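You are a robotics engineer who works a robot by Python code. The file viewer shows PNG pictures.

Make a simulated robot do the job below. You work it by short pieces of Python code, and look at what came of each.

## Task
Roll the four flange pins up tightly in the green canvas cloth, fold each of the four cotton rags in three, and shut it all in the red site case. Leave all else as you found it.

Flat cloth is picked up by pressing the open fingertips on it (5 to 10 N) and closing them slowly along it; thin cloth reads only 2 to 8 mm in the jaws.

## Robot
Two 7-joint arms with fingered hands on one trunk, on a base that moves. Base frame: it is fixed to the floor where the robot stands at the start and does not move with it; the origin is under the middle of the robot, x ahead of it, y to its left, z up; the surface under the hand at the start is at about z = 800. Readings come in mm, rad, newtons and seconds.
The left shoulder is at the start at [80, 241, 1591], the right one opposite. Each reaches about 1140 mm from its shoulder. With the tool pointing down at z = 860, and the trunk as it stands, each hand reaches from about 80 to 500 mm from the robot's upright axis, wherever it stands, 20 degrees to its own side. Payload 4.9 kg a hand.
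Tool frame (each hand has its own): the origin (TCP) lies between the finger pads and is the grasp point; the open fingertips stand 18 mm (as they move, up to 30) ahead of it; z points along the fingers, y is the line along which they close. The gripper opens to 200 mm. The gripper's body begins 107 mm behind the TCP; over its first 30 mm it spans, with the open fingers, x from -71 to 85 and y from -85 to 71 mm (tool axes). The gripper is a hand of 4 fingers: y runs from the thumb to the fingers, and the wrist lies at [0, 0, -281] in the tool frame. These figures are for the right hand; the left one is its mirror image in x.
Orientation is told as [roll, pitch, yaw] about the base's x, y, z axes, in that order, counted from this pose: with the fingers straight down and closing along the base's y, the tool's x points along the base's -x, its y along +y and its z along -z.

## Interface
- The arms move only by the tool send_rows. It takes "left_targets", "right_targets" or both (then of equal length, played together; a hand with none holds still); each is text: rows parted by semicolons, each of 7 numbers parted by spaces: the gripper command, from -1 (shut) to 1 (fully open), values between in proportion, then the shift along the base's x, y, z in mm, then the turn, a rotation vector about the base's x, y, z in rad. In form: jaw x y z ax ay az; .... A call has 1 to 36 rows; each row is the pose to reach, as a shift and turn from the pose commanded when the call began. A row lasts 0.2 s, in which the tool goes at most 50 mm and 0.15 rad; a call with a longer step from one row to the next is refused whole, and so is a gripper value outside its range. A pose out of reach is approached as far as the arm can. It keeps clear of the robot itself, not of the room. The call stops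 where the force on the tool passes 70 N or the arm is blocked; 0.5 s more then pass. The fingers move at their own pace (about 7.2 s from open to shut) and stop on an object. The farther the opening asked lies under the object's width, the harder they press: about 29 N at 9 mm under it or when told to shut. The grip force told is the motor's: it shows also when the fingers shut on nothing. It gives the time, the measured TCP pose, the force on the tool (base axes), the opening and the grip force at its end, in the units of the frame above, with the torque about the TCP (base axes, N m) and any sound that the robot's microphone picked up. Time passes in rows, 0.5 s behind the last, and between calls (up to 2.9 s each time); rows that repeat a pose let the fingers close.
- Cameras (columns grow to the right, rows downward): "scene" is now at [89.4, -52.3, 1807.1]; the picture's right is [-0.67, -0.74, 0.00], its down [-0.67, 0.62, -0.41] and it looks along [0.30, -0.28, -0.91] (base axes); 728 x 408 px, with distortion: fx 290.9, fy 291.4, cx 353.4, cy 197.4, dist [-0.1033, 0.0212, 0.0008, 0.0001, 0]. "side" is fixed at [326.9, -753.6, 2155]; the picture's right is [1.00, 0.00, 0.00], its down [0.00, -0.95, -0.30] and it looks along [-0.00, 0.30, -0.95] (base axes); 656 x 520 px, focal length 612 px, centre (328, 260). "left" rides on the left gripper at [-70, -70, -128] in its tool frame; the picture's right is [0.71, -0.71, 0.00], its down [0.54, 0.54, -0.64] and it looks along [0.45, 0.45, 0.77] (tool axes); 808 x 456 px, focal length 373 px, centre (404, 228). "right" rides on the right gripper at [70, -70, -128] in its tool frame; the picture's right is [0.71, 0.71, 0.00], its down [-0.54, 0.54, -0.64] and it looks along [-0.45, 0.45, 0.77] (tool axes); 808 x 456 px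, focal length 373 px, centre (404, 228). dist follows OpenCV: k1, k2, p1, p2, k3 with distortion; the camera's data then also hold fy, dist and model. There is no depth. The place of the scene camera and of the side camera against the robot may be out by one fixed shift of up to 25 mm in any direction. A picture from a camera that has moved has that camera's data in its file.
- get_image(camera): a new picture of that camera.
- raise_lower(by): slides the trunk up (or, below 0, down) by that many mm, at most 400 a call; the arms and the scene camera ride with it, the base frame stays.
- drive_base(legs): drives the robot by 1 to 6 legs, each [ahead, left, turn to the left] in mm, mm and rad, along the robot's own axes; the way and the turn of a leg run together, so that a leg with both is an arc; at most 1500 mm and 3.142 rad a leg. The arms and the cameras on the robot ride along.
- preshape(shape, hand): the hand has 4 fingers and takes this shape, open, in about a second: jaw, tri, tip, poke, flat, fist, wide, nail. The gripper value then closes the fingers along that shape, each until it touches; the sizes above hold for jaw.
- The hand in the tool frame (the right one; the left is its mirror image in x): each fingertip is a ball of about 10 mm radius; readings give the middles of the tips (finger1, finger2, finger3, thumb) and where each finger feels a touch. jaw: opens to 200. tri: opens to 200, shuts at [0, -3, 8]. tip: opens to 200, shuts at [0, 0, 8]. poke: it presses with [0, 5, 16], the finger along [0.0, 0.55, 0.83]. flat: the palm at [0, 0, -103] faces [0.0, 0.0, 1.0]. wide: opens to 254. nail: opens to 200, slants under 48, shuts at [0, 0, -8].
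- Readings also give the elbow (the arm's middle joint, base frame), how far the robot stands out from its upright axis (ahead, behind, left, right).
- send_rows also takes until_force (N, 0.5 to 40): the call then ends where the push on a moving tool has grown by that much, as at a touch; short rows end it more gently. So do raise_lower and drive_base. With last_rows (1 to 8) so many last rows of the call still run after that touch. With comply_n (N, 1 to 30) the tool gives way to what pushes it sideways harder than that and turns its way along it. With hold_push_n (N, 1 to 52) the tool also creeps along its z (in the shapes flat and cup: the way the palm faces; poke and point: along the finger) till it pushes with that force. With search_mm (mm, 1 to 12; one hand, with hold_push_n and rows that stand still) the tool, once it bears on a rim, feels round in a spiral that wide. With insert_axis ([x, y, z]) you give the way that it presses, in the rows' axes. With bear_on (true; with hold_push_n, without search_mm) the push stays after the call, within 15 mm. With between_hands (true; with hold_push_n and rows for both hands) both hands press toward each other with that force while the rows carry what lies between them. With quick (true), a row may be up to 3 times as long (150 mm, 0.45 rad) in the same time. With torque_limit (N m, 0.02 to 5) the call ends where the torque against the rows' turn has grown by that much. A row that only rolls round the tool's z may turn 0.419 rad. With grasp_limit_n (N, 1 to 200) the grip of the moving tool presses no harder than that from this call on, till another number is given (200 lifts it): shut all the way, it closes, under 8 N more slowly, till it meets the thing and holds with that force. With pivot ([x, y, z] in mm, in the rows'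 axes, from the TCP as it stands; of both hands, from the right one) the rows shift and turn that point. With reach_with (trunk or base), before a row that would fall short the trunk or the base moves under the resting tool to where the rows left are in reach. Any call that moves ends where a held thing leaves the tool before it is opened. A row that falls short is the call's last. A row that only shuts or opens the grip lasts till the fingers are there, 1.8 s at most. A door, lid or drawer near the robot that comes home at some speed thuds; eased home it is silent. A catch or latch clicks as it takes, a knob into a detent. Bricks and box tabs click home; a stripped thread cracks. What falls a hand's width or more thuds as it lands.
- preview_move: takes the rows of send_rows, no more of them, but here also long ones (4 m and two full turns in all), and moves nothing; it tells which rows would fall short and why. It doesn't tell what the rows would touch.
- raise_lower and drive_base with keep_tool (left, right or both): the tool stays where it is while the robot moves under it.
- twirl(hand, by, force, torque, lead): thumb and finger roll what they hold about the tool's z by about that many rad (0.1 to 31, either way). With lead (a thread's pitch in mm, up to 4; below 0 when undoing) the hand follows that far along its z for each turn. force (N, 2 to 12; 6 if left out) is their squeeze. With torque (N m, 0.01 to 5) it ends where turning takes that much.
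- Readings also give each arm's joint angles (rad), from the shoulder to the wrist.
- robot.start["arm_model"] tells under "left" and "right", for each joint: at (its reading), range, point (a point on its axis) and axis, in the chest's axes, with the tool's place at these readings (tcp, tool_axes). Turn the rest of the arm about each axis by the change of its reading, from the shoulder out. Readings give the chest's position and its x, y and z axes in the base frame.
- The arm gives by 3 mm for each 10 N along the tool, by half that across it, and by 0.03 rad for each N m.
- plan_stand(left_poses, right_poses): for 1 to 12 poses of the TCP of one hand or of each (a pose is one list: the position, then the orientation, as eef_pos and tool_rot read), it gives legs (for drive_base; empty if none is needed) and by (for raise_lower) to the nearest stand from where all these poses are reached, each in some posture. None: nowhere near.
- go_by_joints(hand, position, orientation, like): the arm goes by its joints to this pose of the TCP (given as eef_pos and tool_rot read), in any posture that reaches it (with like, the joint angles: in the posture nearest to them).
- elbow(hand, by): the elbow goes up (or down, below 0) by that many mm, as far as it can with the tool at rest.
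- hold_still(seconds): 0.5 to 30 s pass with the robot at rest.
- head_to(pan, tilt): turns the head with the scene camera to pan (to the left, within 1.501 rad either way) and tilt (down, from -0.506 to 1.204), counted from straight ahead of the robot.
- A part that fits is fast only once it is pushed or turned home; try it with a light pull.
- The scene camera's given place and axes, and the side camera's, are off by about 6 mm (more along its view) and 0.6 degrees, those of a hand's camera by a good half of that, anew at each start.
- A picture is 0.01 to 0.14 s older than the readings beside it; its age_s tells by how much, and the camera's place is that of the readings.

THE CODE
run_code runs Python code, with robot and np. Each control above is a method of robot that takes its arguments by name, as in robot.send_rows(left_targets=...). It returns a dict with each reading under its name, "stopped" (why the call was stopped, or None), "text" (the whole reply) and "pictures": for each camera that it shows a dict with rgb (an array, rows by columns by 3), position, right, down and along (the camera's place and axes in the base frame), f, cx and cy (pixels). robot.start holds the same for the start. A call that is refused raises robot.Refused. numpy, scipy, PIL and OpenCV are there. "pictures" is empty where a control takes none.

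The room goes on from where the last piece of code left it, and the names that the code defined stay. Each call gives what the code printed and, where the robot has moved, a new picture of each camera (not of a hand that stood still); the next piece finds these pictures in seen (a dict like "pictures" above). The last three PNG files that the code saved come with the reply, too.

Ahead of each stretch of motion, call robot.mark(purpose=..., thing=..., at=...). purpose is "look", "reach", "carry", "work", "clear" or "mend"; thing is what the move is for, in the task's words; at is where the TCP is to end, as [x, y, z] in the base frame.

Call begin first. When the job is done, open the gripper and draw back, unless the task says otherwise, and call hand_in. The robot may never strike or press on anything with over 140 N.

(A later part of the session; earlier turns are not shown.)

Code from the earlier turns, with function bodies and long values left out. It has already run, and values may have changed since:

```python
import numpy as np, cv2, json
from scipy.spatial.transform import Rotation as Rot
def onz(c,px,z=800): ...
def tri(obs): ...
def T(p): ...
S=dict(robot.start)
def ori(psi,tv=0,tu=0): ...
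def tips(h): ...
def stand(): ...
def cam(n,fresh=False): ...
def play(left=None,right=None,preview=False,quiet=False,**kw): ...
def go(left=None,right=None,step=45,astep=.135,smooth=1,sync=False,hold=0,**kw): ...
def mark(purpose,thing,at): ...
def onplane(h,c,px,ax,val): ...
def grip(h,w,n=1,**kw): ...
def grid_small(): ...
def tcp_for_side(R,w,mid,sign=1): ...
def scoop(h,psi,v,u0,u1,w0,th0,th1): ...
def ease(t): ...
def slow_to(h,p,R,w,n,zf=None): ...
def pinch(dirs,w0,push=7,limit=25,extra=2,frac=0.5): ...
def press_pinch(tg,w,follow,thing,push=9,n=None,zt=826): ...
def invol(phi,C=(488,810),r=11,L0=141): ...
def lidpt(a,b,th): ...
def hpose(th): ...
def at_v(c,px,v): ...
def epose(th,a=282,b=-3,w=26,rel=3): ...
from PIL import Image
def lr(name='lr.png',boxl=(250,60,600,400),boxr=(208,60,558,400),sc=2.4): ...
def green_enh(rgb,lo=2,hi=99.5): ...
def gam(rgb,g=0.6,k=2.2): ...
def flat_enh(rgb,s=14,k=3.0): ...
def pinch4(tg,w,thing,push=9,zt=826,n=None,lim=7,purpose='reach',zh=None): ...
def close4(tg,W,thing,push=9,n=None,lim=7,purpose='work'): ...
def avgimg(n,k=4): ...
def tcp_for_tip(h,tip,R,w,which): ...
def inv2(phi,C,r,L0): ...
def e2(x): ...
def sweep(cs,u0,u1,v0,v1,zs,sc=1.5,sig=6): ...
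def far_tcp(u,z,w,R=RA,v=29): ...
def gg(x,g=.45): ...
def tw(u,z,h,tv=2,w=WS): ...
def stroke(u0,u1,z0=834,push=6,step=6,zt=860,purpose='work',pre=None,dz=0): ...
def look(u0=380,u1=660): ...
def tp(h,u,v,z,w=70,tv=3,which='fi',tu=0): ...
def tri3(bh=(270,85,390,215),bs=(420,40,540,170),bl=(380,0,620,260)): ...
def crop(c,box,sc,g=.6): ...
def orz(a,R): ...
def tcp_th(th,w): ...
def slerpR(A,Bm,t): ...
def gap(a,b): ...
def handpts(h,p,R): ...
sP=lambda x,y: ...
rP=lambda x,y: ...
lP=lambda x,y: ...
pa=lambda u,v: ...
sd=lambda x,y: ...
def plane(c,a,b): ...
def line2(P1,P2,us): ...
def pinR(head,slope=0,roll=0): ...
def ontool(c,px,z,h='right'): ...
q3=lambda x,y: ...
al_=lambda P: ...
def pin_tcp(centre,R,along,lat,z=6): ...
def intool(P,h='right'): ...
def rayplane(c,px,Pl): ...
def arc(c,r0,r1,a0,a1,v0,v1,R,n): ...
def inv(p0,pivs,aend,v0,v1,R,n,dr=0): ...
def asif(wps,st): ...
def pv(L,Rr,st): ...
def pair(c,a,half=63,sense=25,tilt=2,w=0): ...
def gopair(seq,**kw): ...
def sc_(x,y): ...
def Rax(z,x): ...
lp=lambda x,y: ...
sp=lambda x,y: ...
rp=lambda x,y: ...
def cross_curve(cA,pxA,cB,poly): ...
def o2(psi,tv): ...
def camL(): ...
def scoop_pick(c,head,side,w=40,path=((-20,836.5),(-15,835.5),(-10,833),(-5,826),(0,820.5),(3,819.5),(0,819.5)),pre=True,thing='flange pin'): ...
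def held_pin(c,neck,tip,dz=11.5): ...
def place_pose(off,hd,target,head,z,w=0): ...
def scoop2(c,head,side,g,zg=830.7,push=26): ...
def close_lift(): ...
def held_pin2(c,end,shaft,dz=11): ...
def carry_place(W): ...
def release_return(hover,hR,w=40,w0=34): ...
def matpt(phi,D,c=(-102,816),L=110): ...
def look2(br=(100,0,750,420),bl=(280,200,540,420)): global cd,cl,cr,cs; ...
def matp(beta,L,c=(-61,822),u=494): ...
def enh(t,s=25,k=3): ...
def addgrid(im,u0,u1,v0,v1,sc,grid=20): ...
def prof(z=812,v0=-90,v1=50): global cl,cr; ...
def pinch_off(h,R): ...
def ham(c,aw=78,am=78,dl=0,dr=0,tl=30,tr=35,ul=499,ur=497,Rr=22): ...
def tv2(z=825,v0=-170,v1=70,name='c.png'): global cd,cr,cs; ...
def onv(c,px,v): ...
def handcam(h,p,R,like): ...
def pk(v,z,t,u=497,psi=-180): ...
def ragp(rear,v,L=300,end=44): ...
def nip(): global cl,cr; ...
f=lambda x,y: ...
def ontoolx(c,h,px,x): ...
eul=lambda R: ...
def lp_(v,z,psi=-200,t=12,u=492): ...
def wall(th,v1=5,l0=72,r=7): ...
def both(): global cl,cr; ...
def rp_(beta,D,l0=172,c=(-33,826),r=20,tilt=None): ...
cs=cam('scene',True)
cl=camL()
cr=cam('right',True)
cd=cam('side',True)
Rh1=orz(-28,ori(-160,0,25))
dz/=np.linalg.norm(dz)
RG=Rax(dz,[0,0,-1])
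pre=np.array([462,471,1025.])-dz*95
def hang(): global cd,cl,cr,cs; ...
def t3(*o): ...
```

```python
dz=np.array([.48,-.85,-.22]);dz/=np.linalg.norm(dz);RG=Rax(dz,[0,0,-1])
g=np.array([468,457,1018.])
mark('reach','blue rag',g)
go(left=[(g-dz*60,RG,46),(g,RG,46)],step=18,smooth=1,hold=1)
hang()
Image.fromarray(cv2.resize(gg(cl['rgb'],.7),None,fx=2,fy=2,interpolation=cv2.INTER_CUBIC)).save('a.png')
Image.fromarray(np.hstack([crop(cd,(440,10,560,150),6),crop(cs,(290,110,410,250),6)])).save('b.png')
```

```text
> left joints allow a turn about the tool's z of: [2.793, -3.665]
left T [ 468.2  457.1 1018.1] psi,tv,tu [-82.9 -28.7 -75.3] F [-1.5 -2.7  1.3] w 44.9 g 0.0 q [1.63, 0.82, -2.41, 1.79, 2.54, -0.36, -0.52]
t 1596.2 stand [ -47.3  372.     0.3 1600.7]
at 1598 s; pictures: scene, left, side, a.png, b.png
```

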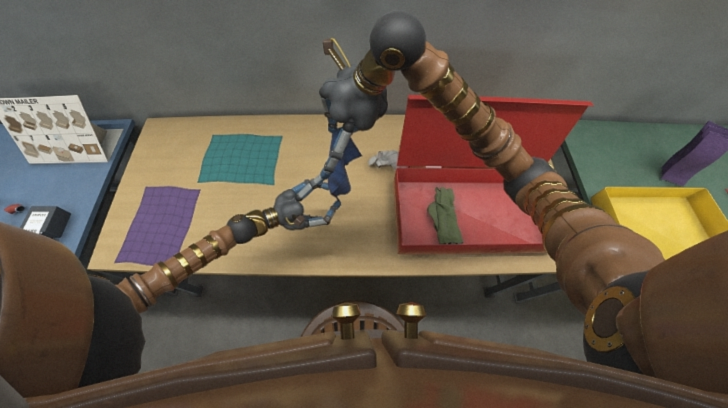

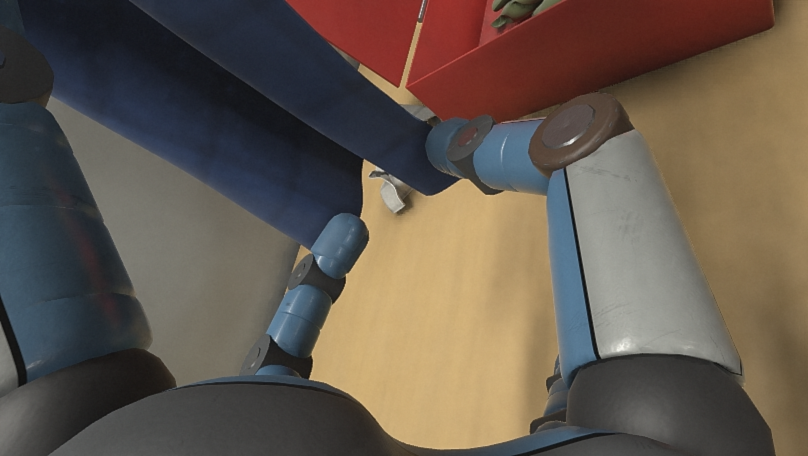

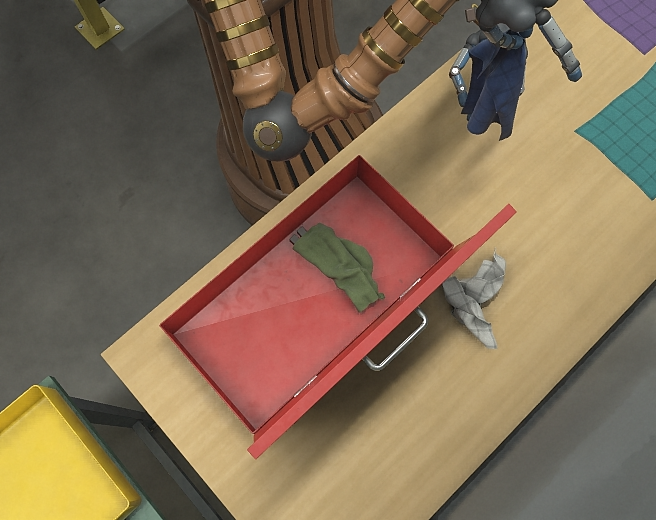

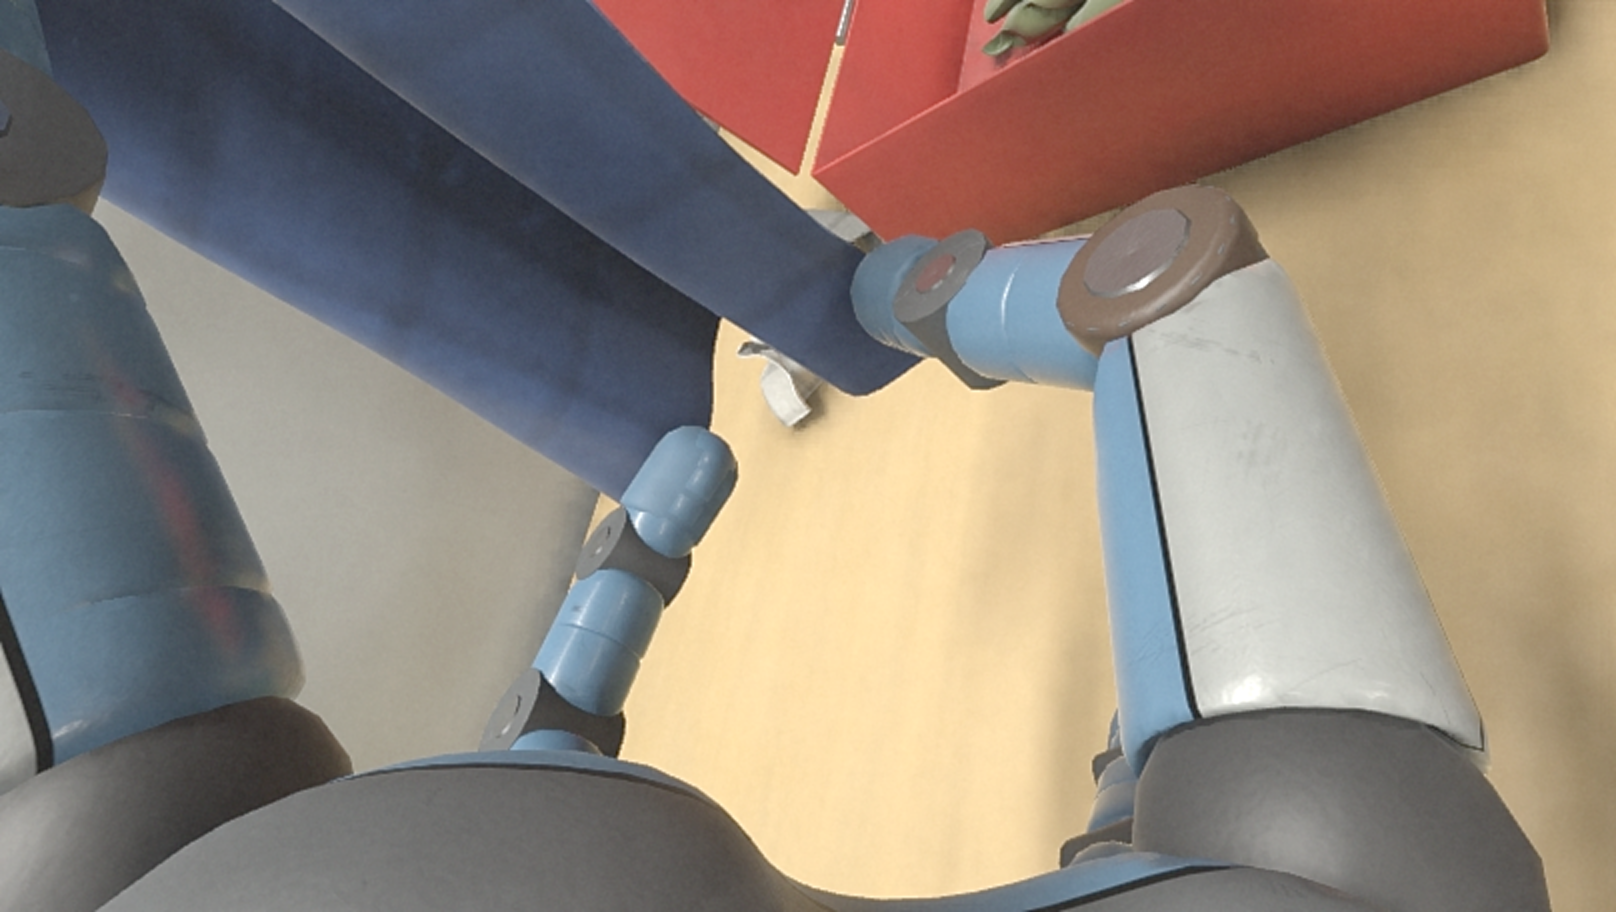

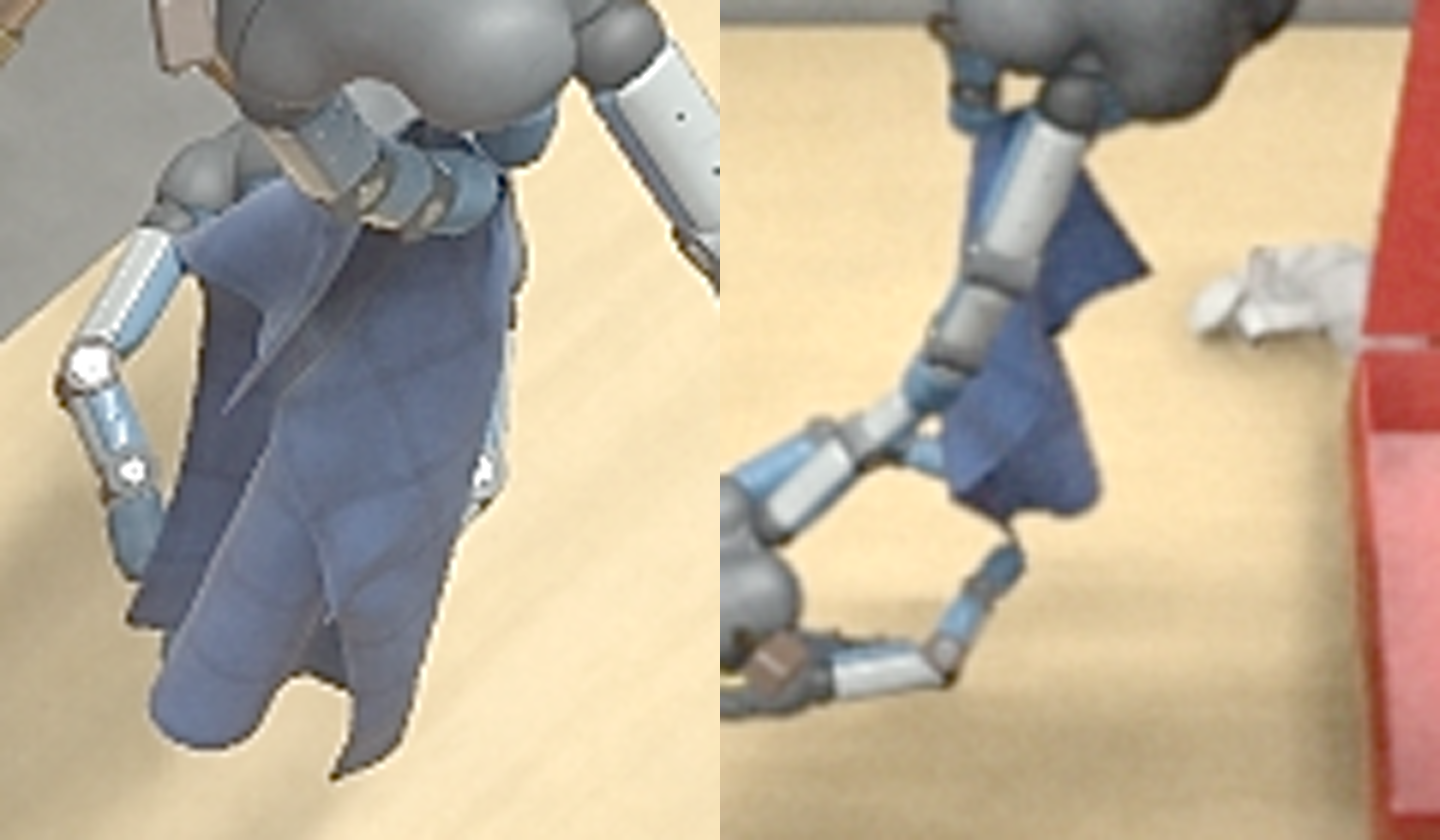

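```python
dz=np.array([.48,-.86,-.12]);dz/=np.linalg.norm(dz);RG=Rax(dz,[0,0,-1])@Rot.from_euler('z',35,degrees=True).as_matrix()
g=np.array([467,455,1024.])
mark('reach','blue rag',g)
go(left=[(g,RG,50)],step=18,astep=.12,smooth=1,hold=4)
hang()
Image.fromarray(cv2.resize(gg(cl['rgb'],.7),None,fx=2,fy=2,interpolation=cv2.INTER_CUBIC)).save('a.png')
Image.fromarray(np.hstack([crop(cd,(440,10,560,150),6),crop(cs,(290,110,410,250),6)])).save('b.png');print(tips('left'))
```

```text
> left_mean force: [-3.22, 0.49, 0.89]
  > right_mean force: [0.08, -0.03, 0.57]
  > left joints allow a turn about the tool's z of: [1.92, -4.363]
left T [ 466.8  455.  1024.2] psi,tv,tu [-120.9  -28.9  -82.3] F [-2.6 -2.   0.8] w 48.9 g 0.0 q [1.8, 0.69, -2.4, 1.72, 2.42, -0.56, -1.1]
t 1601.0 stand [ -47.3  372.     0.3 1600.9]
[[ 395.2  413.5 1145.1]
 [ 497.1  460.7 1042.7]
 [ 526.2  518.2  906.4]
 [ 443.8  436.6 1003.9]]
at 1603 s; pictures: scene, left, side, a.png, b.png
```

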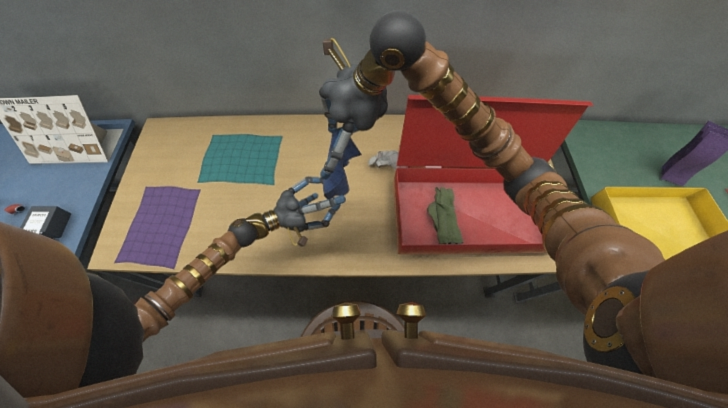

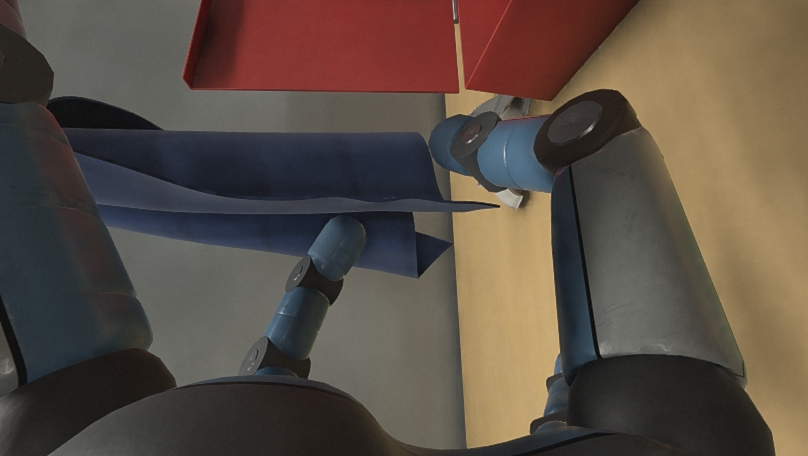

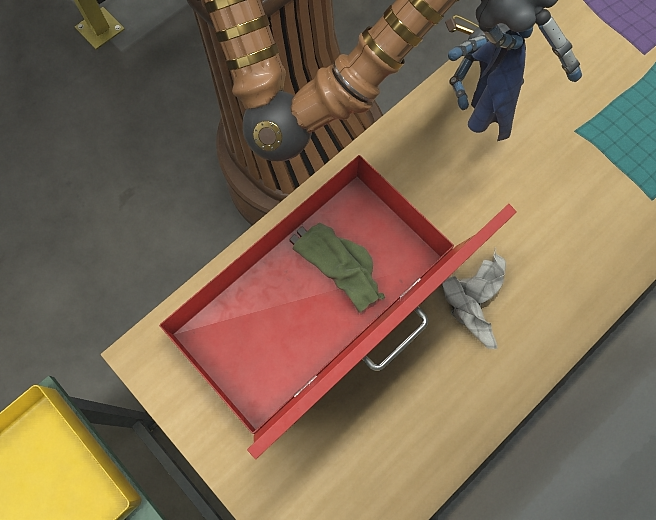

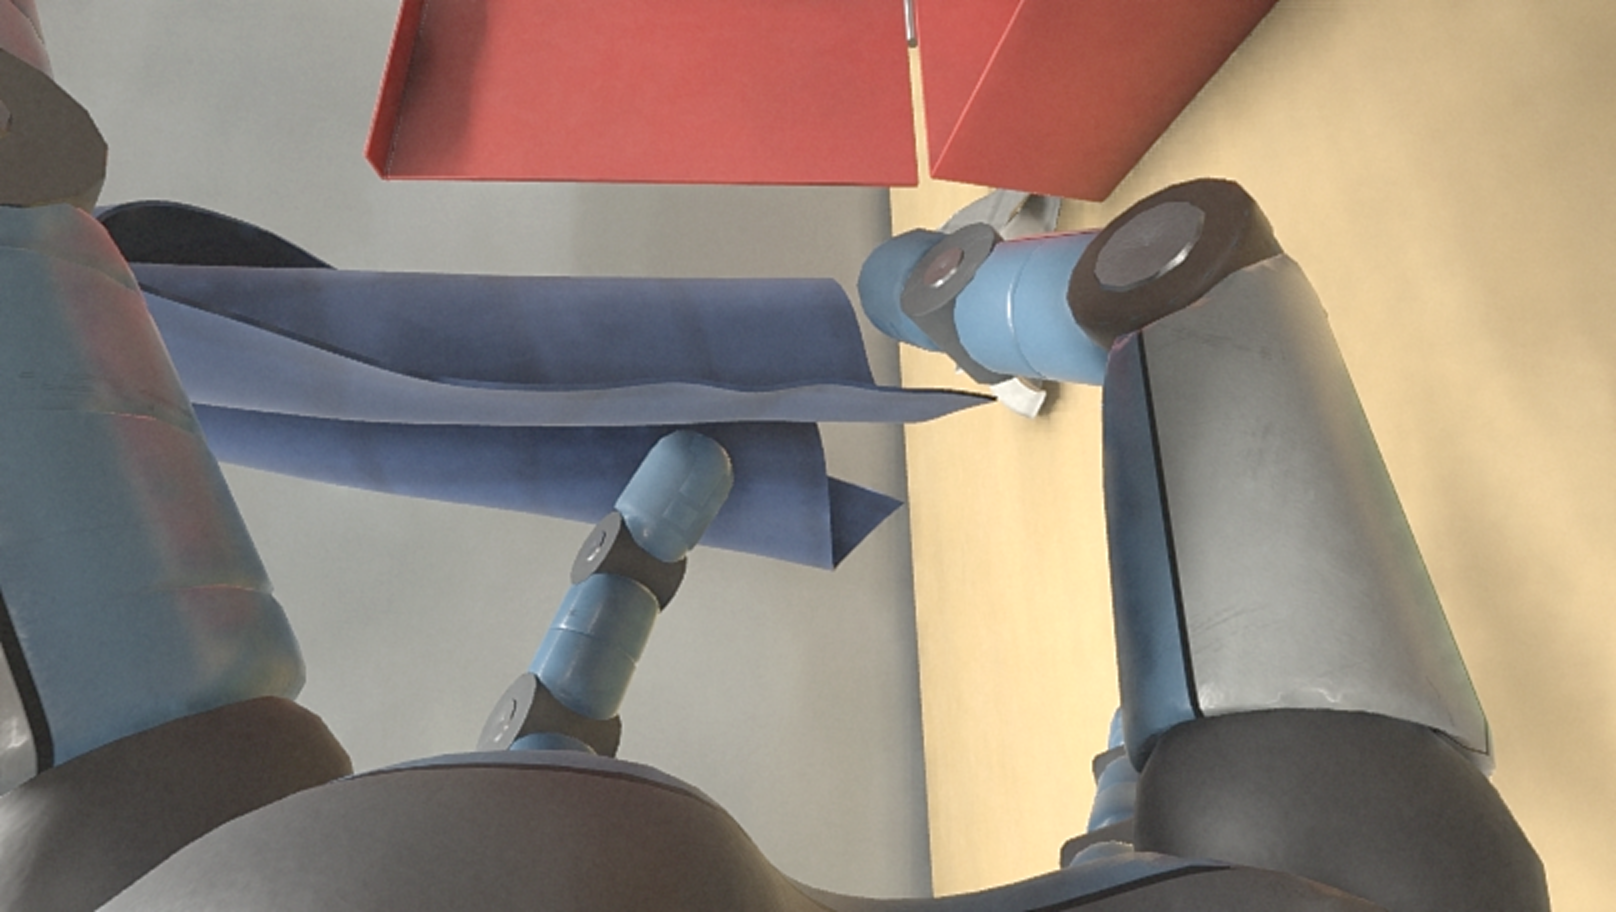

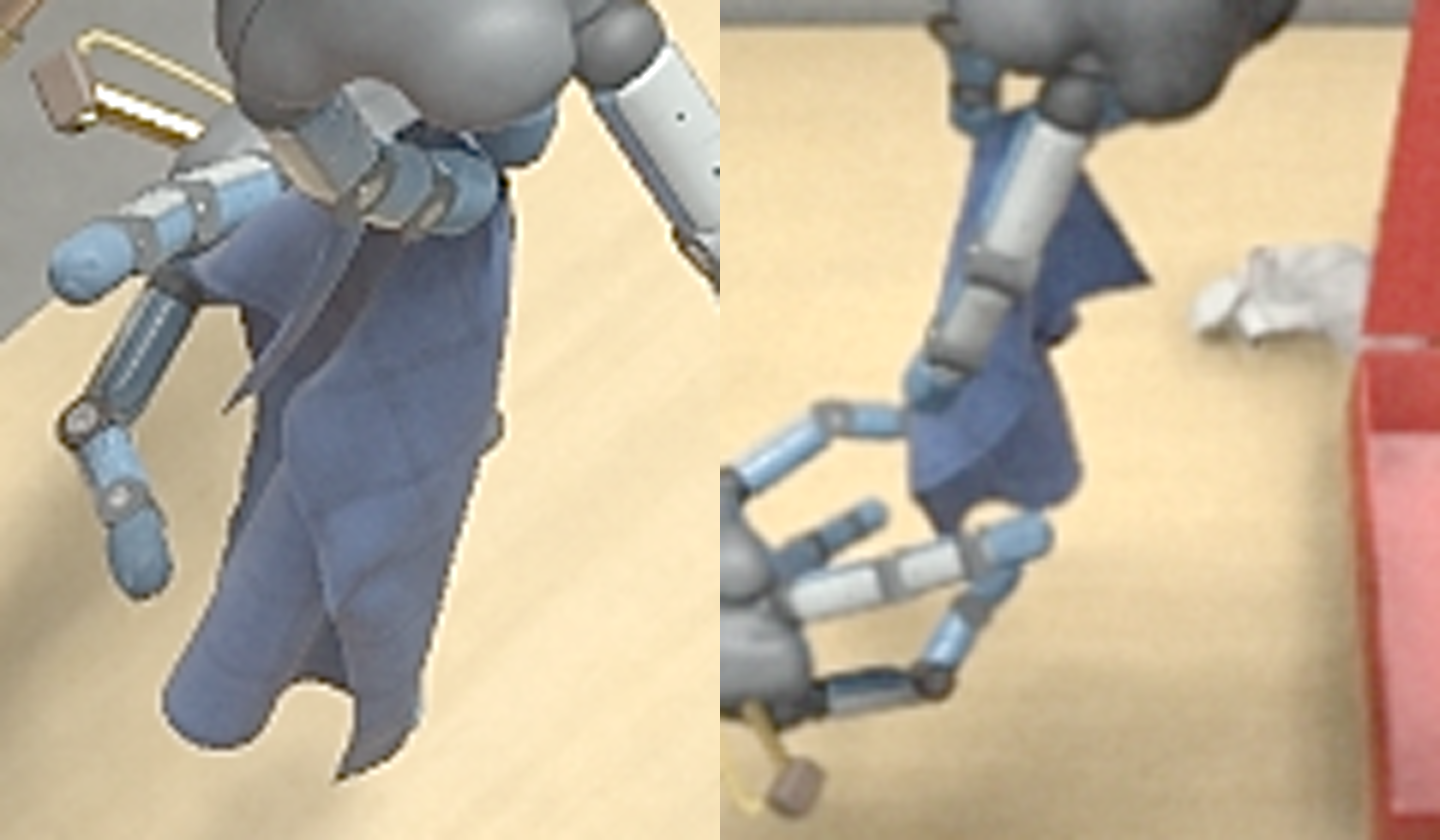

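```python
g2=g+dz*5+np.array([3,2,0])
mark('work','blue rag',g2)
play(left=[(g2,RG,40),(g2,RG,0),(g2,RG,0),(g2,RG,0),(g2,RG,0)],grasp_limit_n=12)
def tipd(h):
    t=np.array(S[h+'_fingertips']);return round(float(np.linalg.norm(t[1]-t[3])),1)
print(tipd('left'),tipd('right'))
hang()
Image.fromarray(cv2.resize(gg(cl['rgb'],.7),None,fx=2,fy=2,interpolation=cv2.INTER_CUBIC)).save('a.png')
```

```text
> left_mean force: [-3.15, 0.57, 0.9]
  > right_mean force: [0.8, -0.15, 0.38]
  > left joints allow a turn about the tool's z of: [1.92, -4.363]
left T [ 472.4  452.3 1023.6] psi,tv,tu [-121.3  -29.   -82.1] F [-2.6 -2.   0.9] w 0.0 g 11.5 q [1.78, 0.68, -2.38, 1.71, 2.41, -0.55, -1.1]
t 1606.8 stand [ -47.3  372.     0.3 1600.9]
19.2 17.4
at 1607 s; pictures: scene, left, side, a.png
```

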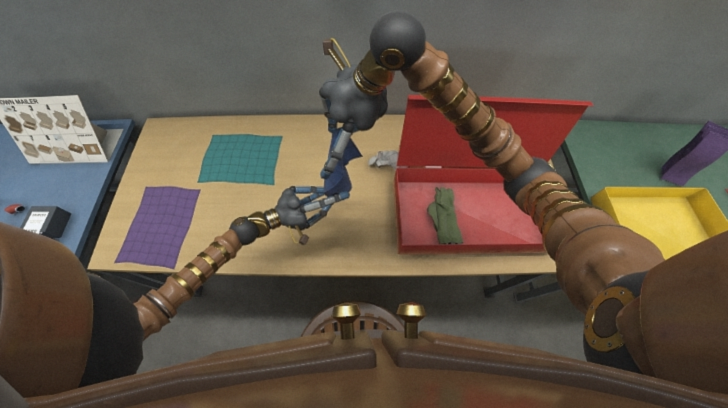

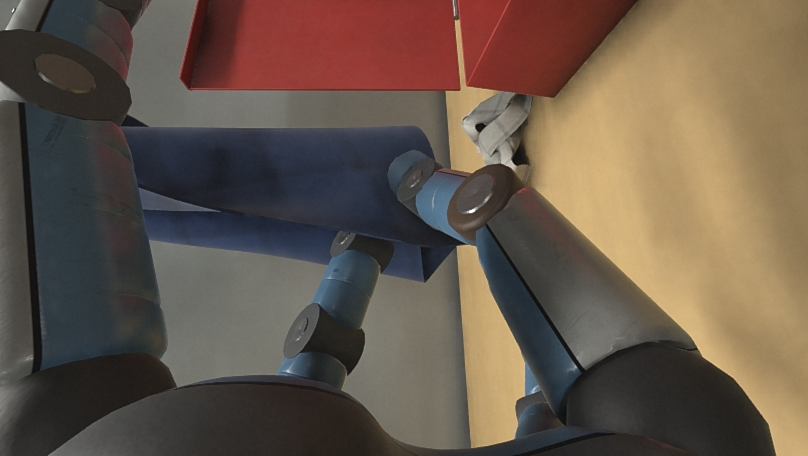

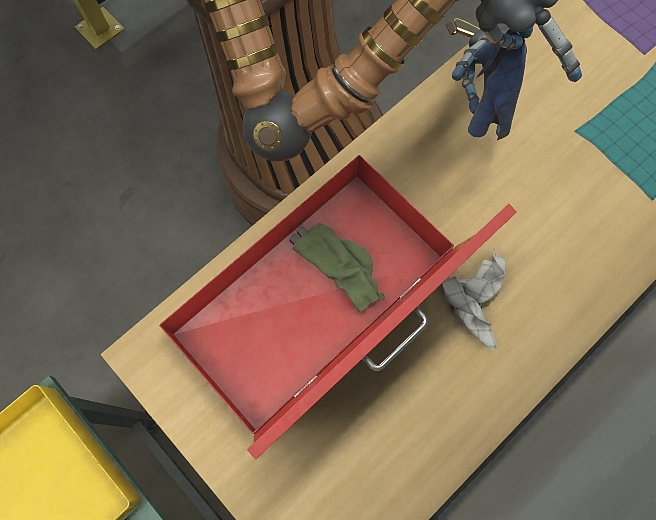

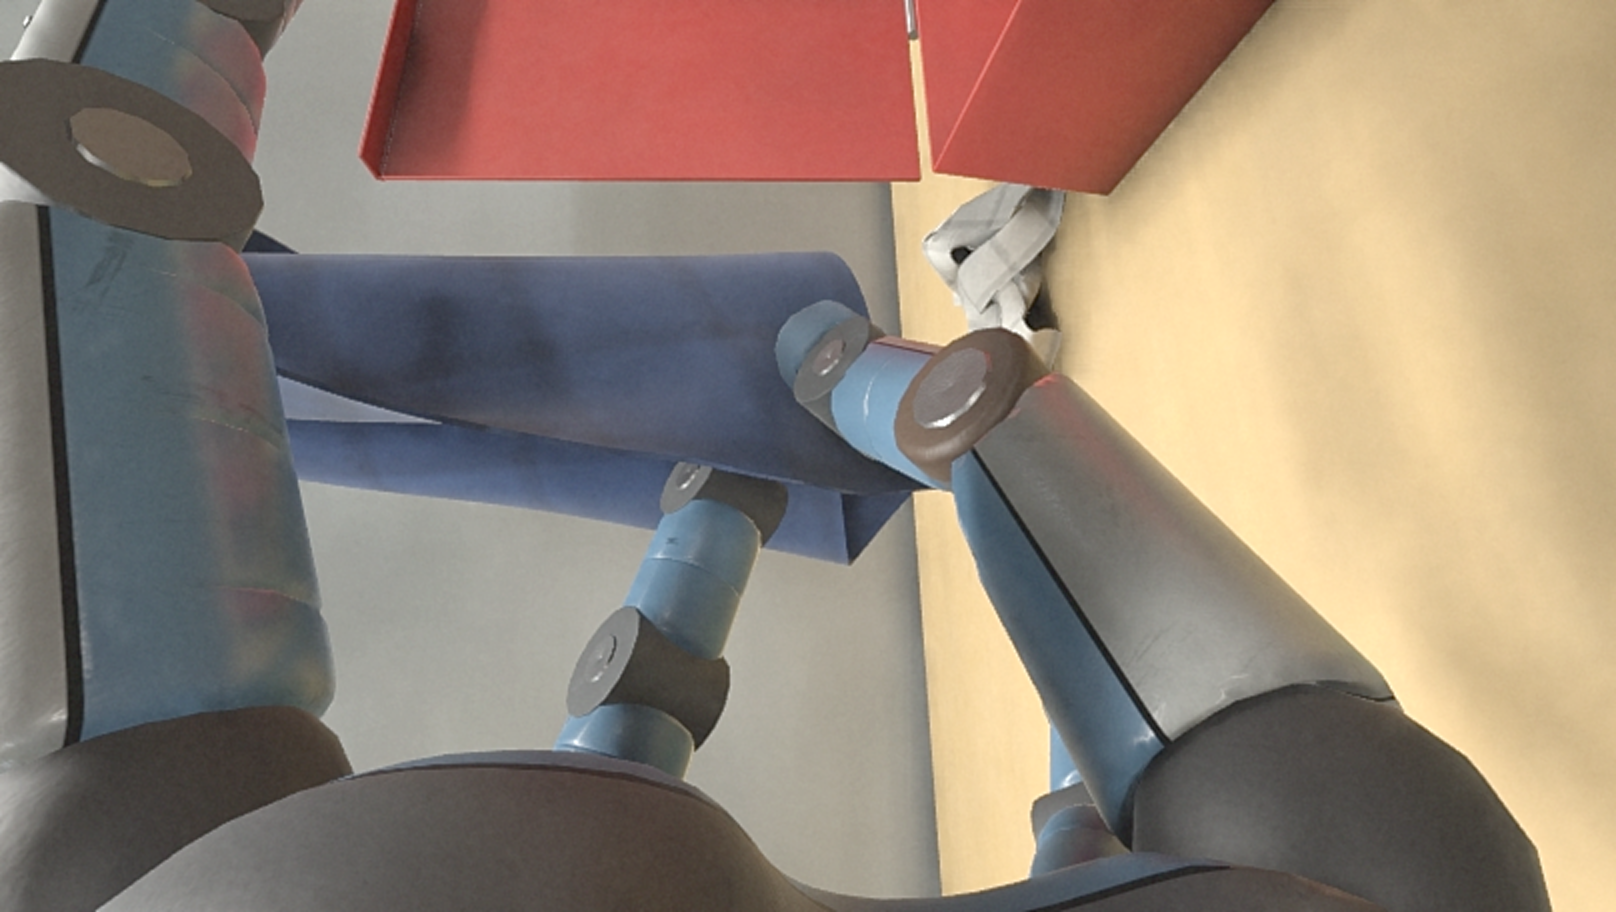

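```python
def lvl(h,az,pitch,roll=0):
    "tool pointing to the other hand's side, az deg away from the robot, pitch deg below level"
    s=1 if h=='right' else -1;a,p=np.radians([az,pitch])
    z=[np.sin(a)*np.cos(p),s*np.cos(a)*np.cos(p),-np.sin(p)];up=[np.sin(a)*np.sin(p),s*np.cos(a)*np.sin(p),np.cos(p)]
    return Rax(z,np.array(up)*s)@Rot.from_euler('z',roll,degrees=True).as_matrix()
Lw=[((478,510,1065),lvl('left',22,22,22),0),((485,560,1160),lvl('left',15,40,8),0),((490,545,1275),lvl('left',10,55),0)]
Rw=[((490,380,1270),ori(-165,0,28),0),((480,330,1200),ori(-130,0,40),0),((470,400,1080),lvl('right',15,22),0)]
print([round(gap(a,b)) for a,b in zip(Lw,Rw)])
go(left=Lw,right=Rw,sync=True,preview=True)
```

```text
[122, 101, 121]
every row is in reach
left fingertips at the last pose, as now bent (base frame): [[674.0, -63.0, 1337.0], [735.0, 6.0, 1265.0], [790.0, 91.0, 1203.0], [721.0, 17.0, 1265.0]]
right fingertips at the last pose, as now bent (base frame): [[656.0, -45.0, 1185.0], [632.0, -78.0, 1075.0], [580.0, -87.0, 970.0], [620.0, -64.0, 1076.0]]
at 1607 s; pictures: scene, side
```

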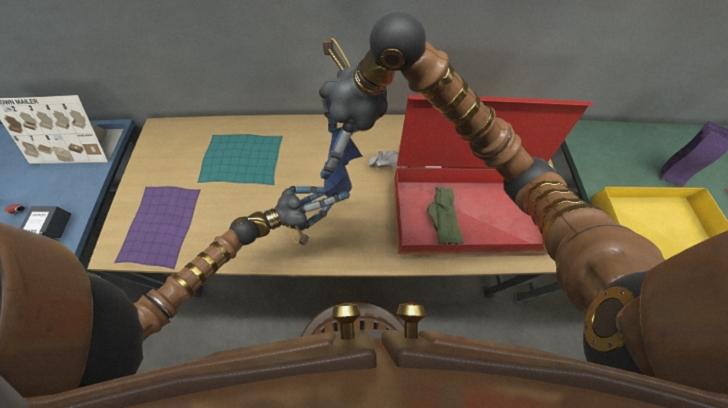

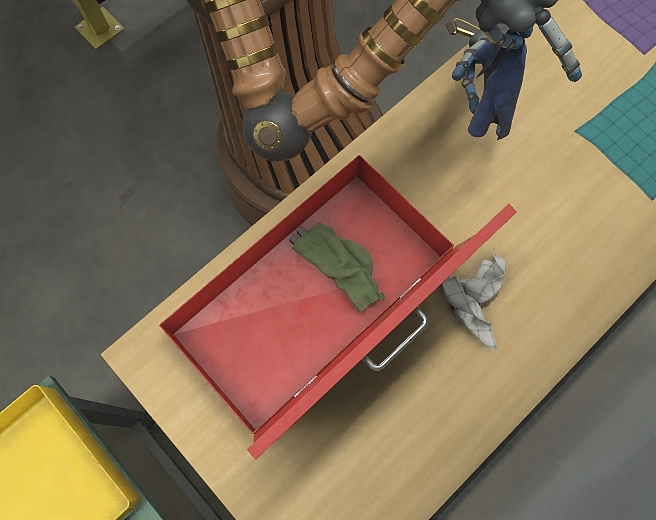

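```python
mark('carry','blue rag',Lw[-1][0])
go(left=Lw,right=Rw,sync=True,step=35,astep=.12,quiet=True,grasp_limit_n=14)
mark('clear','blue rag',(465,375,1050))
Rv=lvl('right',15,8)
go(left=[((490,540,1290),lvl('left',10,60),0),((490,535,1310),lvl('left',10,65),0)],right=[((472,415,1065),lvl('right',15,16),30),((465,385,1050),Rv,44)],step=8,sync=True,hold=8)
hang()
def hv(h,box=(260,60,420,260)):
    c={'left':cl,'right':cr}[h]
    Image.fromarray(cv2.resize(gg(c['rgb'],.7),None,fx=2,fy=2,interpolation=cv2.INTER_CUBIC)).save('a.png')
    Image.fromarray(np.hstack([crop(cd,(420,0,580,200),5),crop(cs,box,5)])).save('b.png')
hv('right')
```

```text
> left_mean force: [0.07, 0.92, -1.47]
  > right_mean force: [1.35, -0.1, 1.22]
  > left joints allow a turn about the tool's z of: [4.189, -0.349]
  > right joints allow a turn about the tool's z of: [3.665, -2.793]
left T [ 490.2  534.9 1309.6] psi,tv,tu [-80.8  -4.2 -24.4] F [-0.7  0.8 -1.5] w 0.0 g 14.2 q [1.02, 2.05, -1.97, 2.28, 1.95, -0.57, 1.12]
right T [ 464.8  385.4 1050.1] psi,tv,tu [-91.9 -15.   82. ] F [0.8 0.9 1.3] w 43.5 g 0.2 q [1.65, 0.57, -2.25, 1.73, 2.05, -0.71, -0.17]
t 1615.4 stand [ -47.3  372.     0.3 1600.7]
at 1617 s; pictures: scene, right, left, side, a.png, b.png
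```

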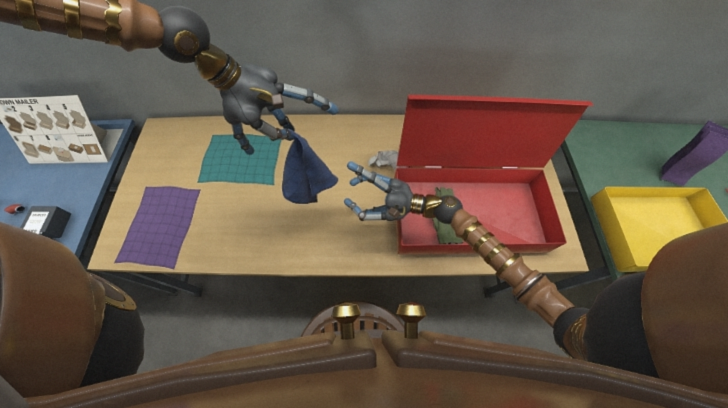

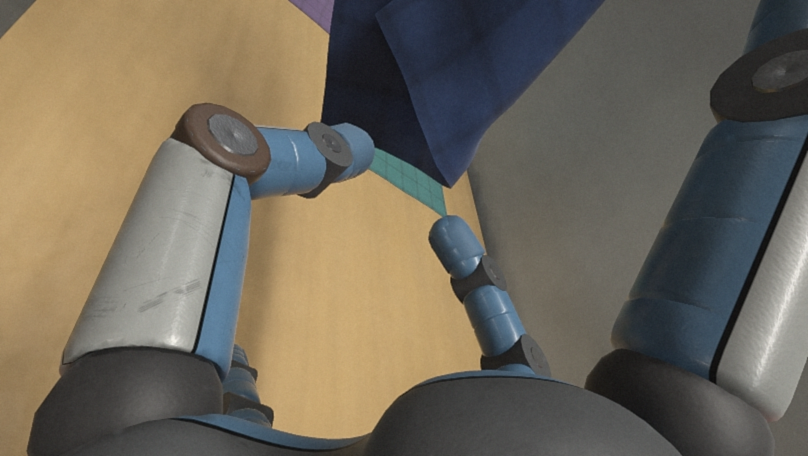

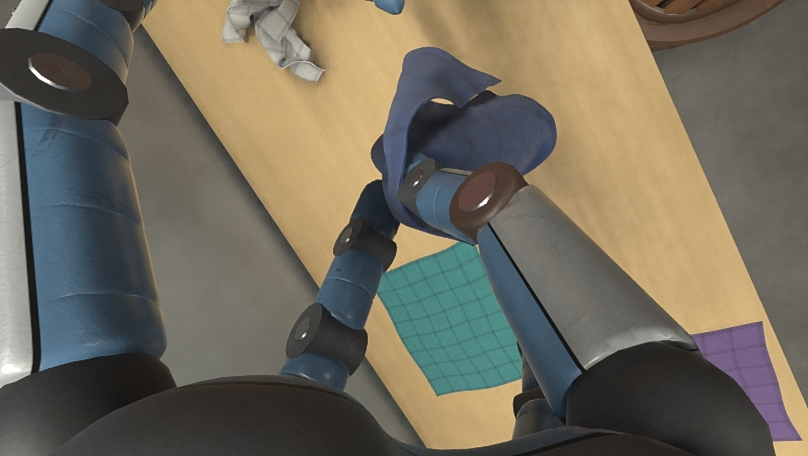

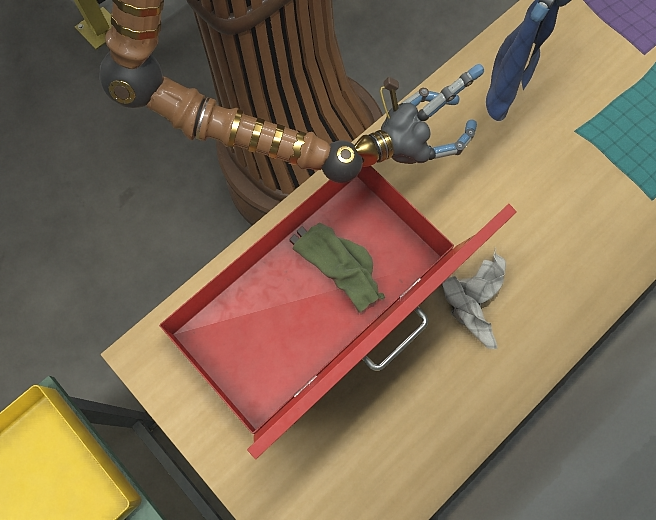

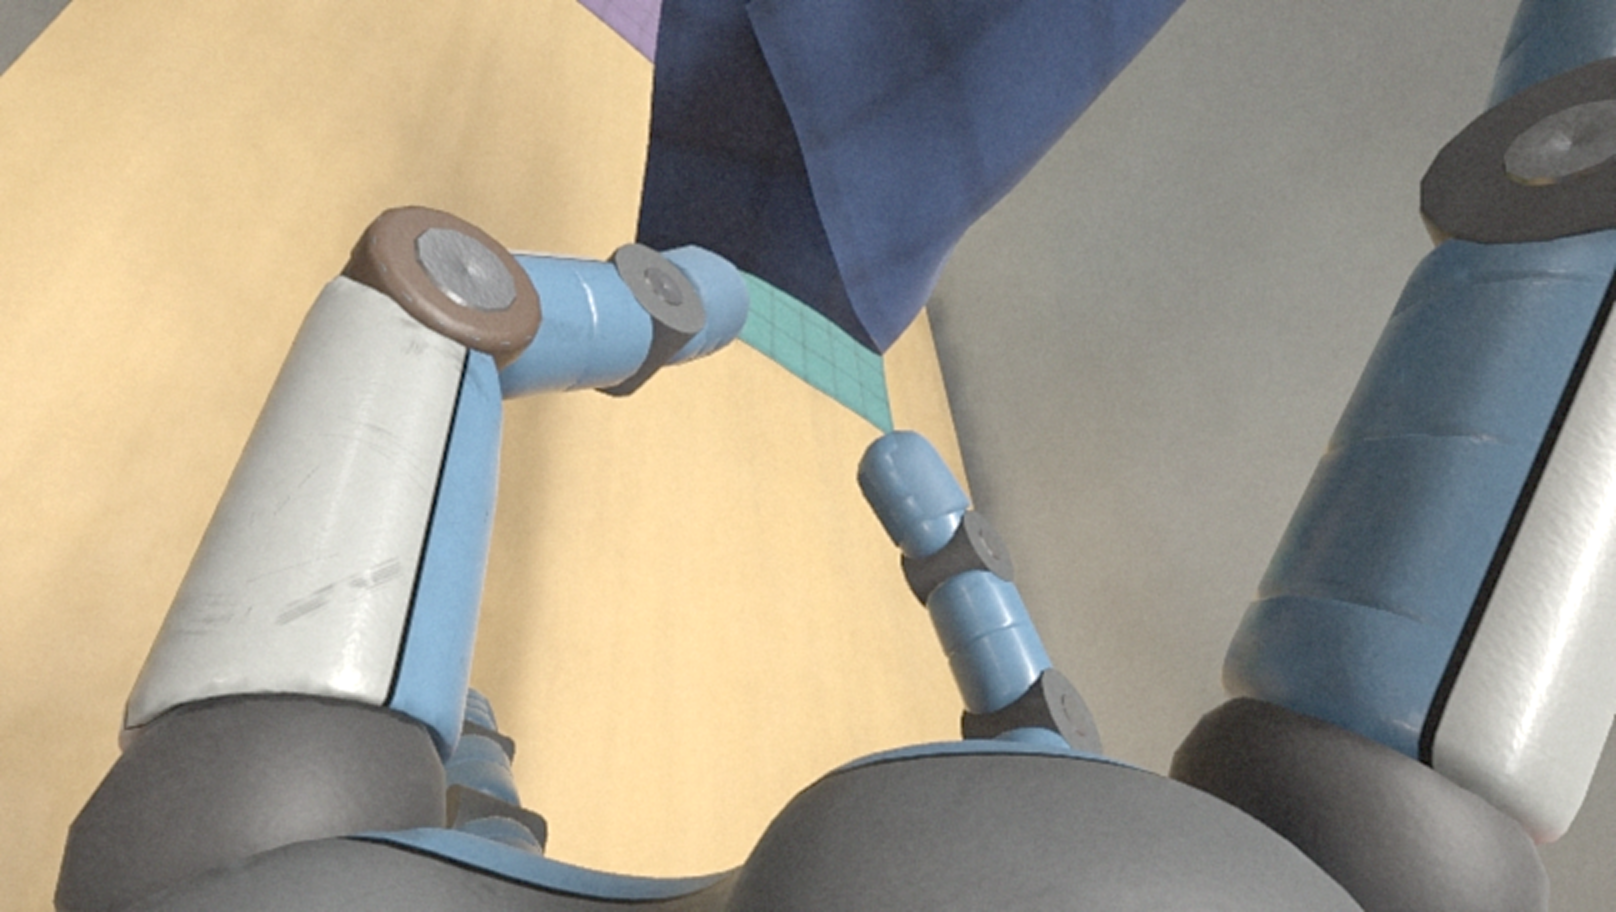

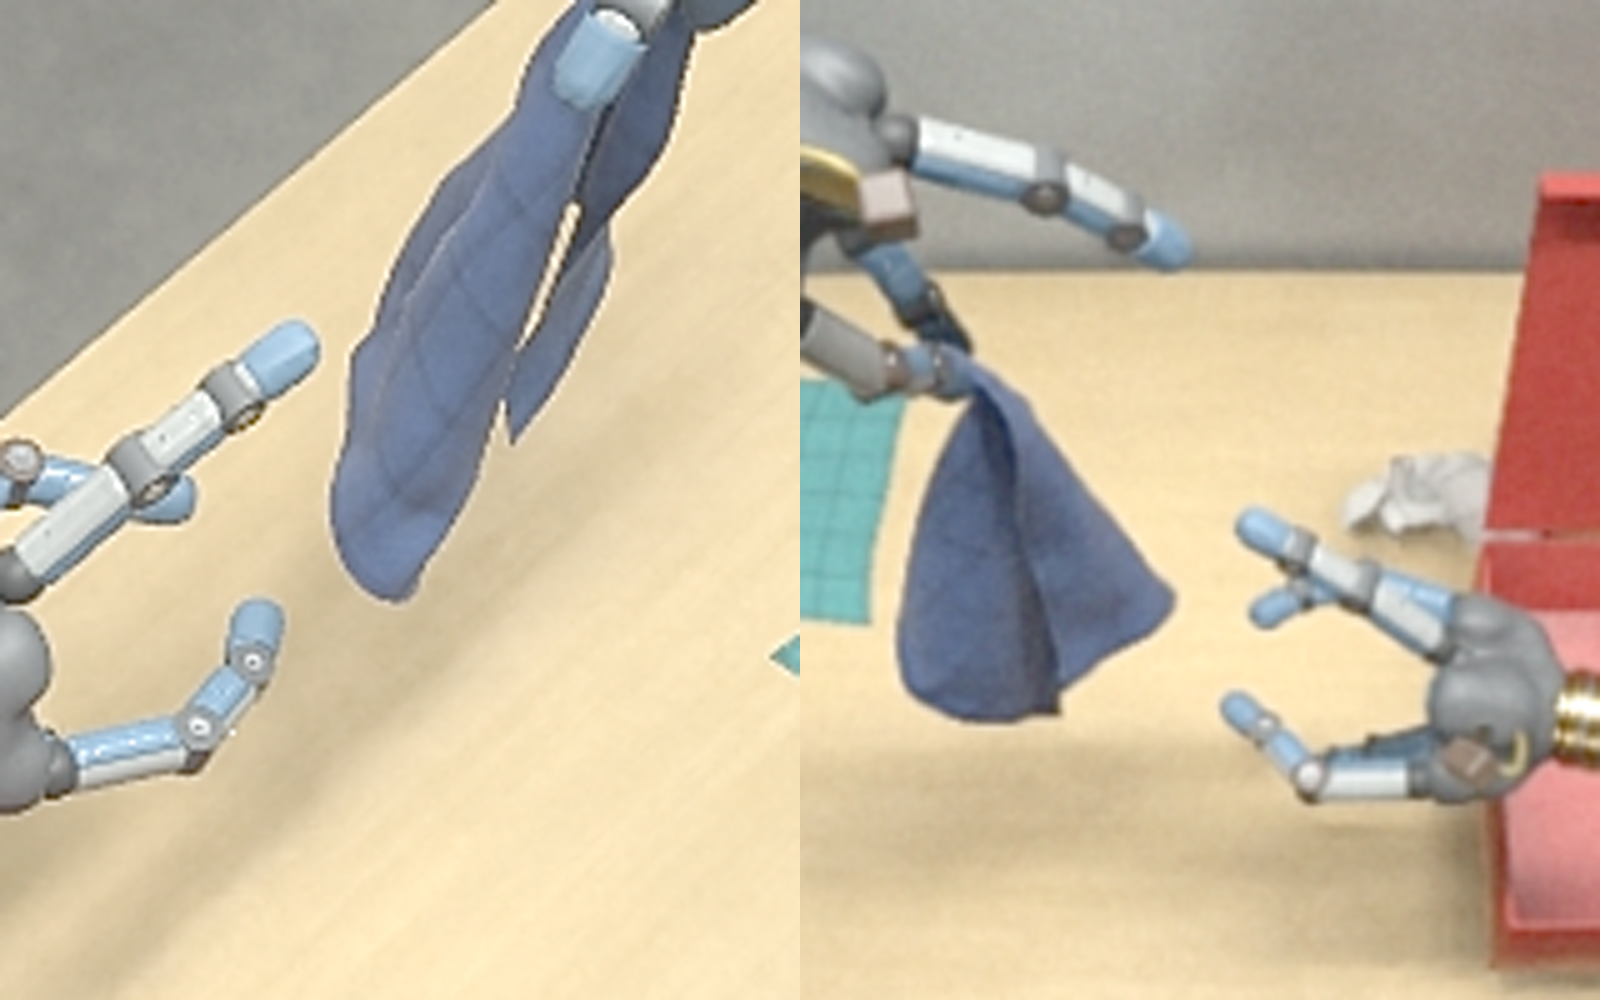

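```python
A=t3((cr,(376,14)),(cl,(501,81)),(cs,(312,202.4)))
F=t3((cr,(450,187)),(cs,(334,181)),(cd,(498,119)))
print([T(onz(cd,(522.6,88.6),z)).round(0) for z in (950,1000,1050,1100)])
x=np.clip(cl['rgb'][30:260,350:580].astype(float)/140,0,1)**.7*255
y=np.clip(cr['rgb'][0:230,300:620].astype(float)/110,0,1)**.6*255
Image.fromarray(cv2.resize(np.hstack([x,y]).astype(np.uint8),None,fx=3.4,fy=3.4,interpolation=cv2.INTER_CUBIC)).save('a.png')
```

```text
[ 435.  504. 1061.] [9.5, 2.5, 10.3]
[ 523.  443. 1032.] [6.4, 9.2, 3.9]
[array([495., 597., 950.]), array([ 506.,  561., 1000.]), array([ 517.,  525., 1050.]), array([ 529.,  489., 1100.])]
at 1617 s; pictures: a.png
```

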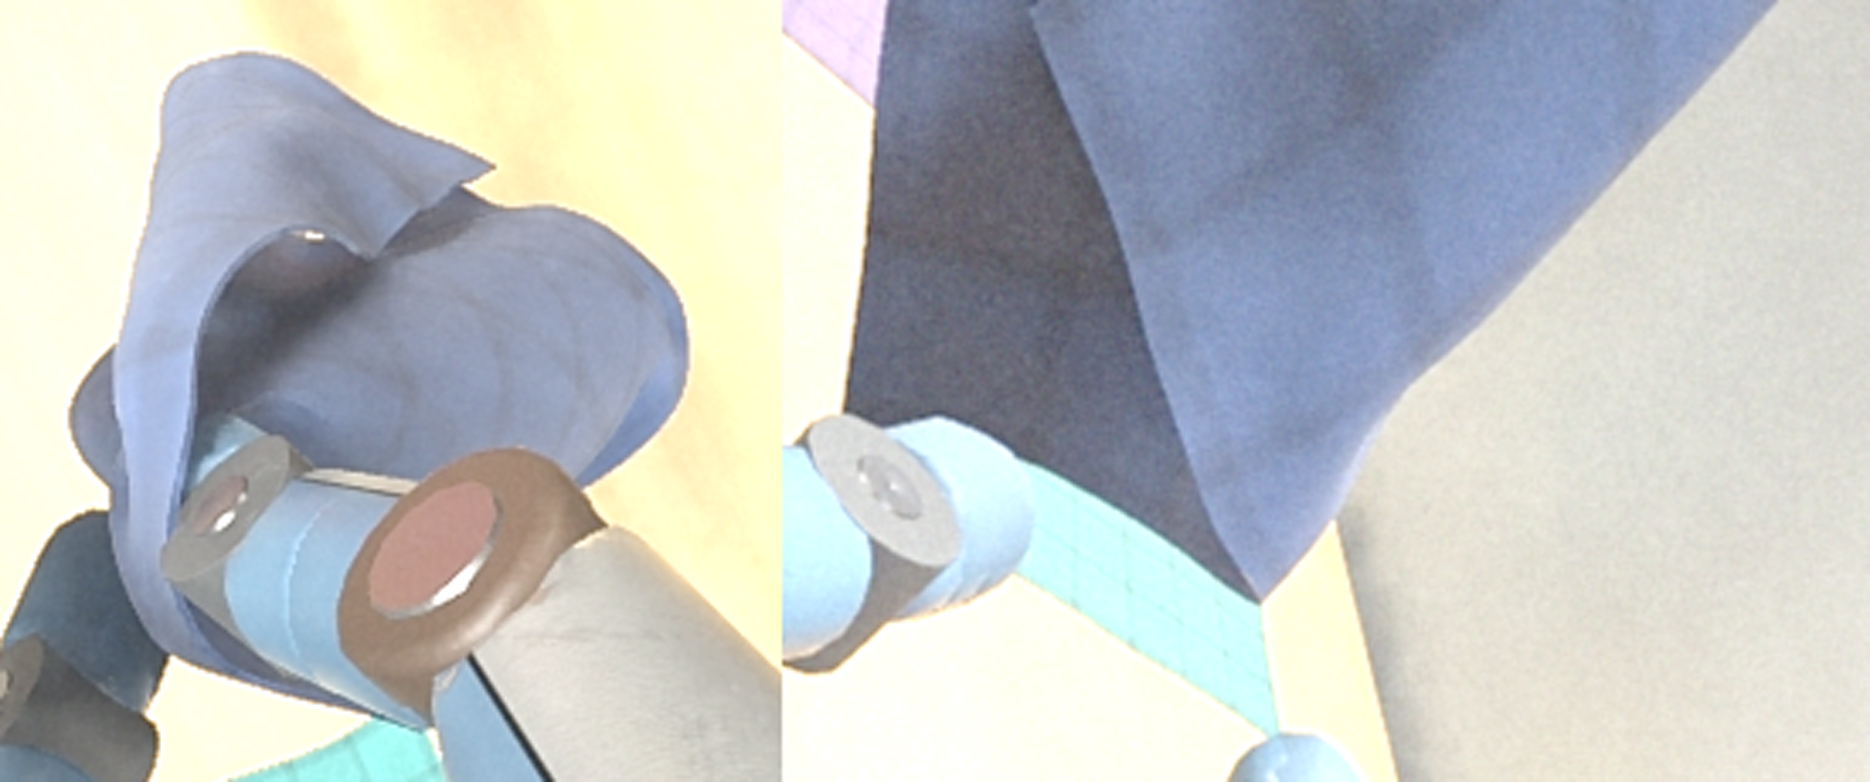

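```python
for p,R in [((490,535,1300),ori(10,0,-15)),((490,535,1300),ori(10,-20,-15)),((490,535,1290),ori(10,-25,0))]:
    go(left=[(p,R,0)],preview=True)
```

```text
every row is in reach
left fingertips at the last pose, as now bent (base frame): [[816.0, -62.0, 1289.0], [727.0, 13.0, 1287.0], [631.0, 78.0, 1298.0], [717.0, 0.0, 1292.0]]
every row is in reach
left fingertips at the last pose, as now bent (base frame): [[821.0, -51.0, 1327.0], [730.0, 10.0, 1287.0], [631.0, 65.0, 1261.0], [720.0, -3.0, 1293.0]]
every row is in reach
left fingertips at the last pose, as now bent (base frame): [[812.0, -54.0, 1333.0], [733.0, 11.0, 1279.0], [642.0, 69.0, 1235.0], [722.0, -2.0, 1281.0]]
at 1620 s; pictures: scene, side
```

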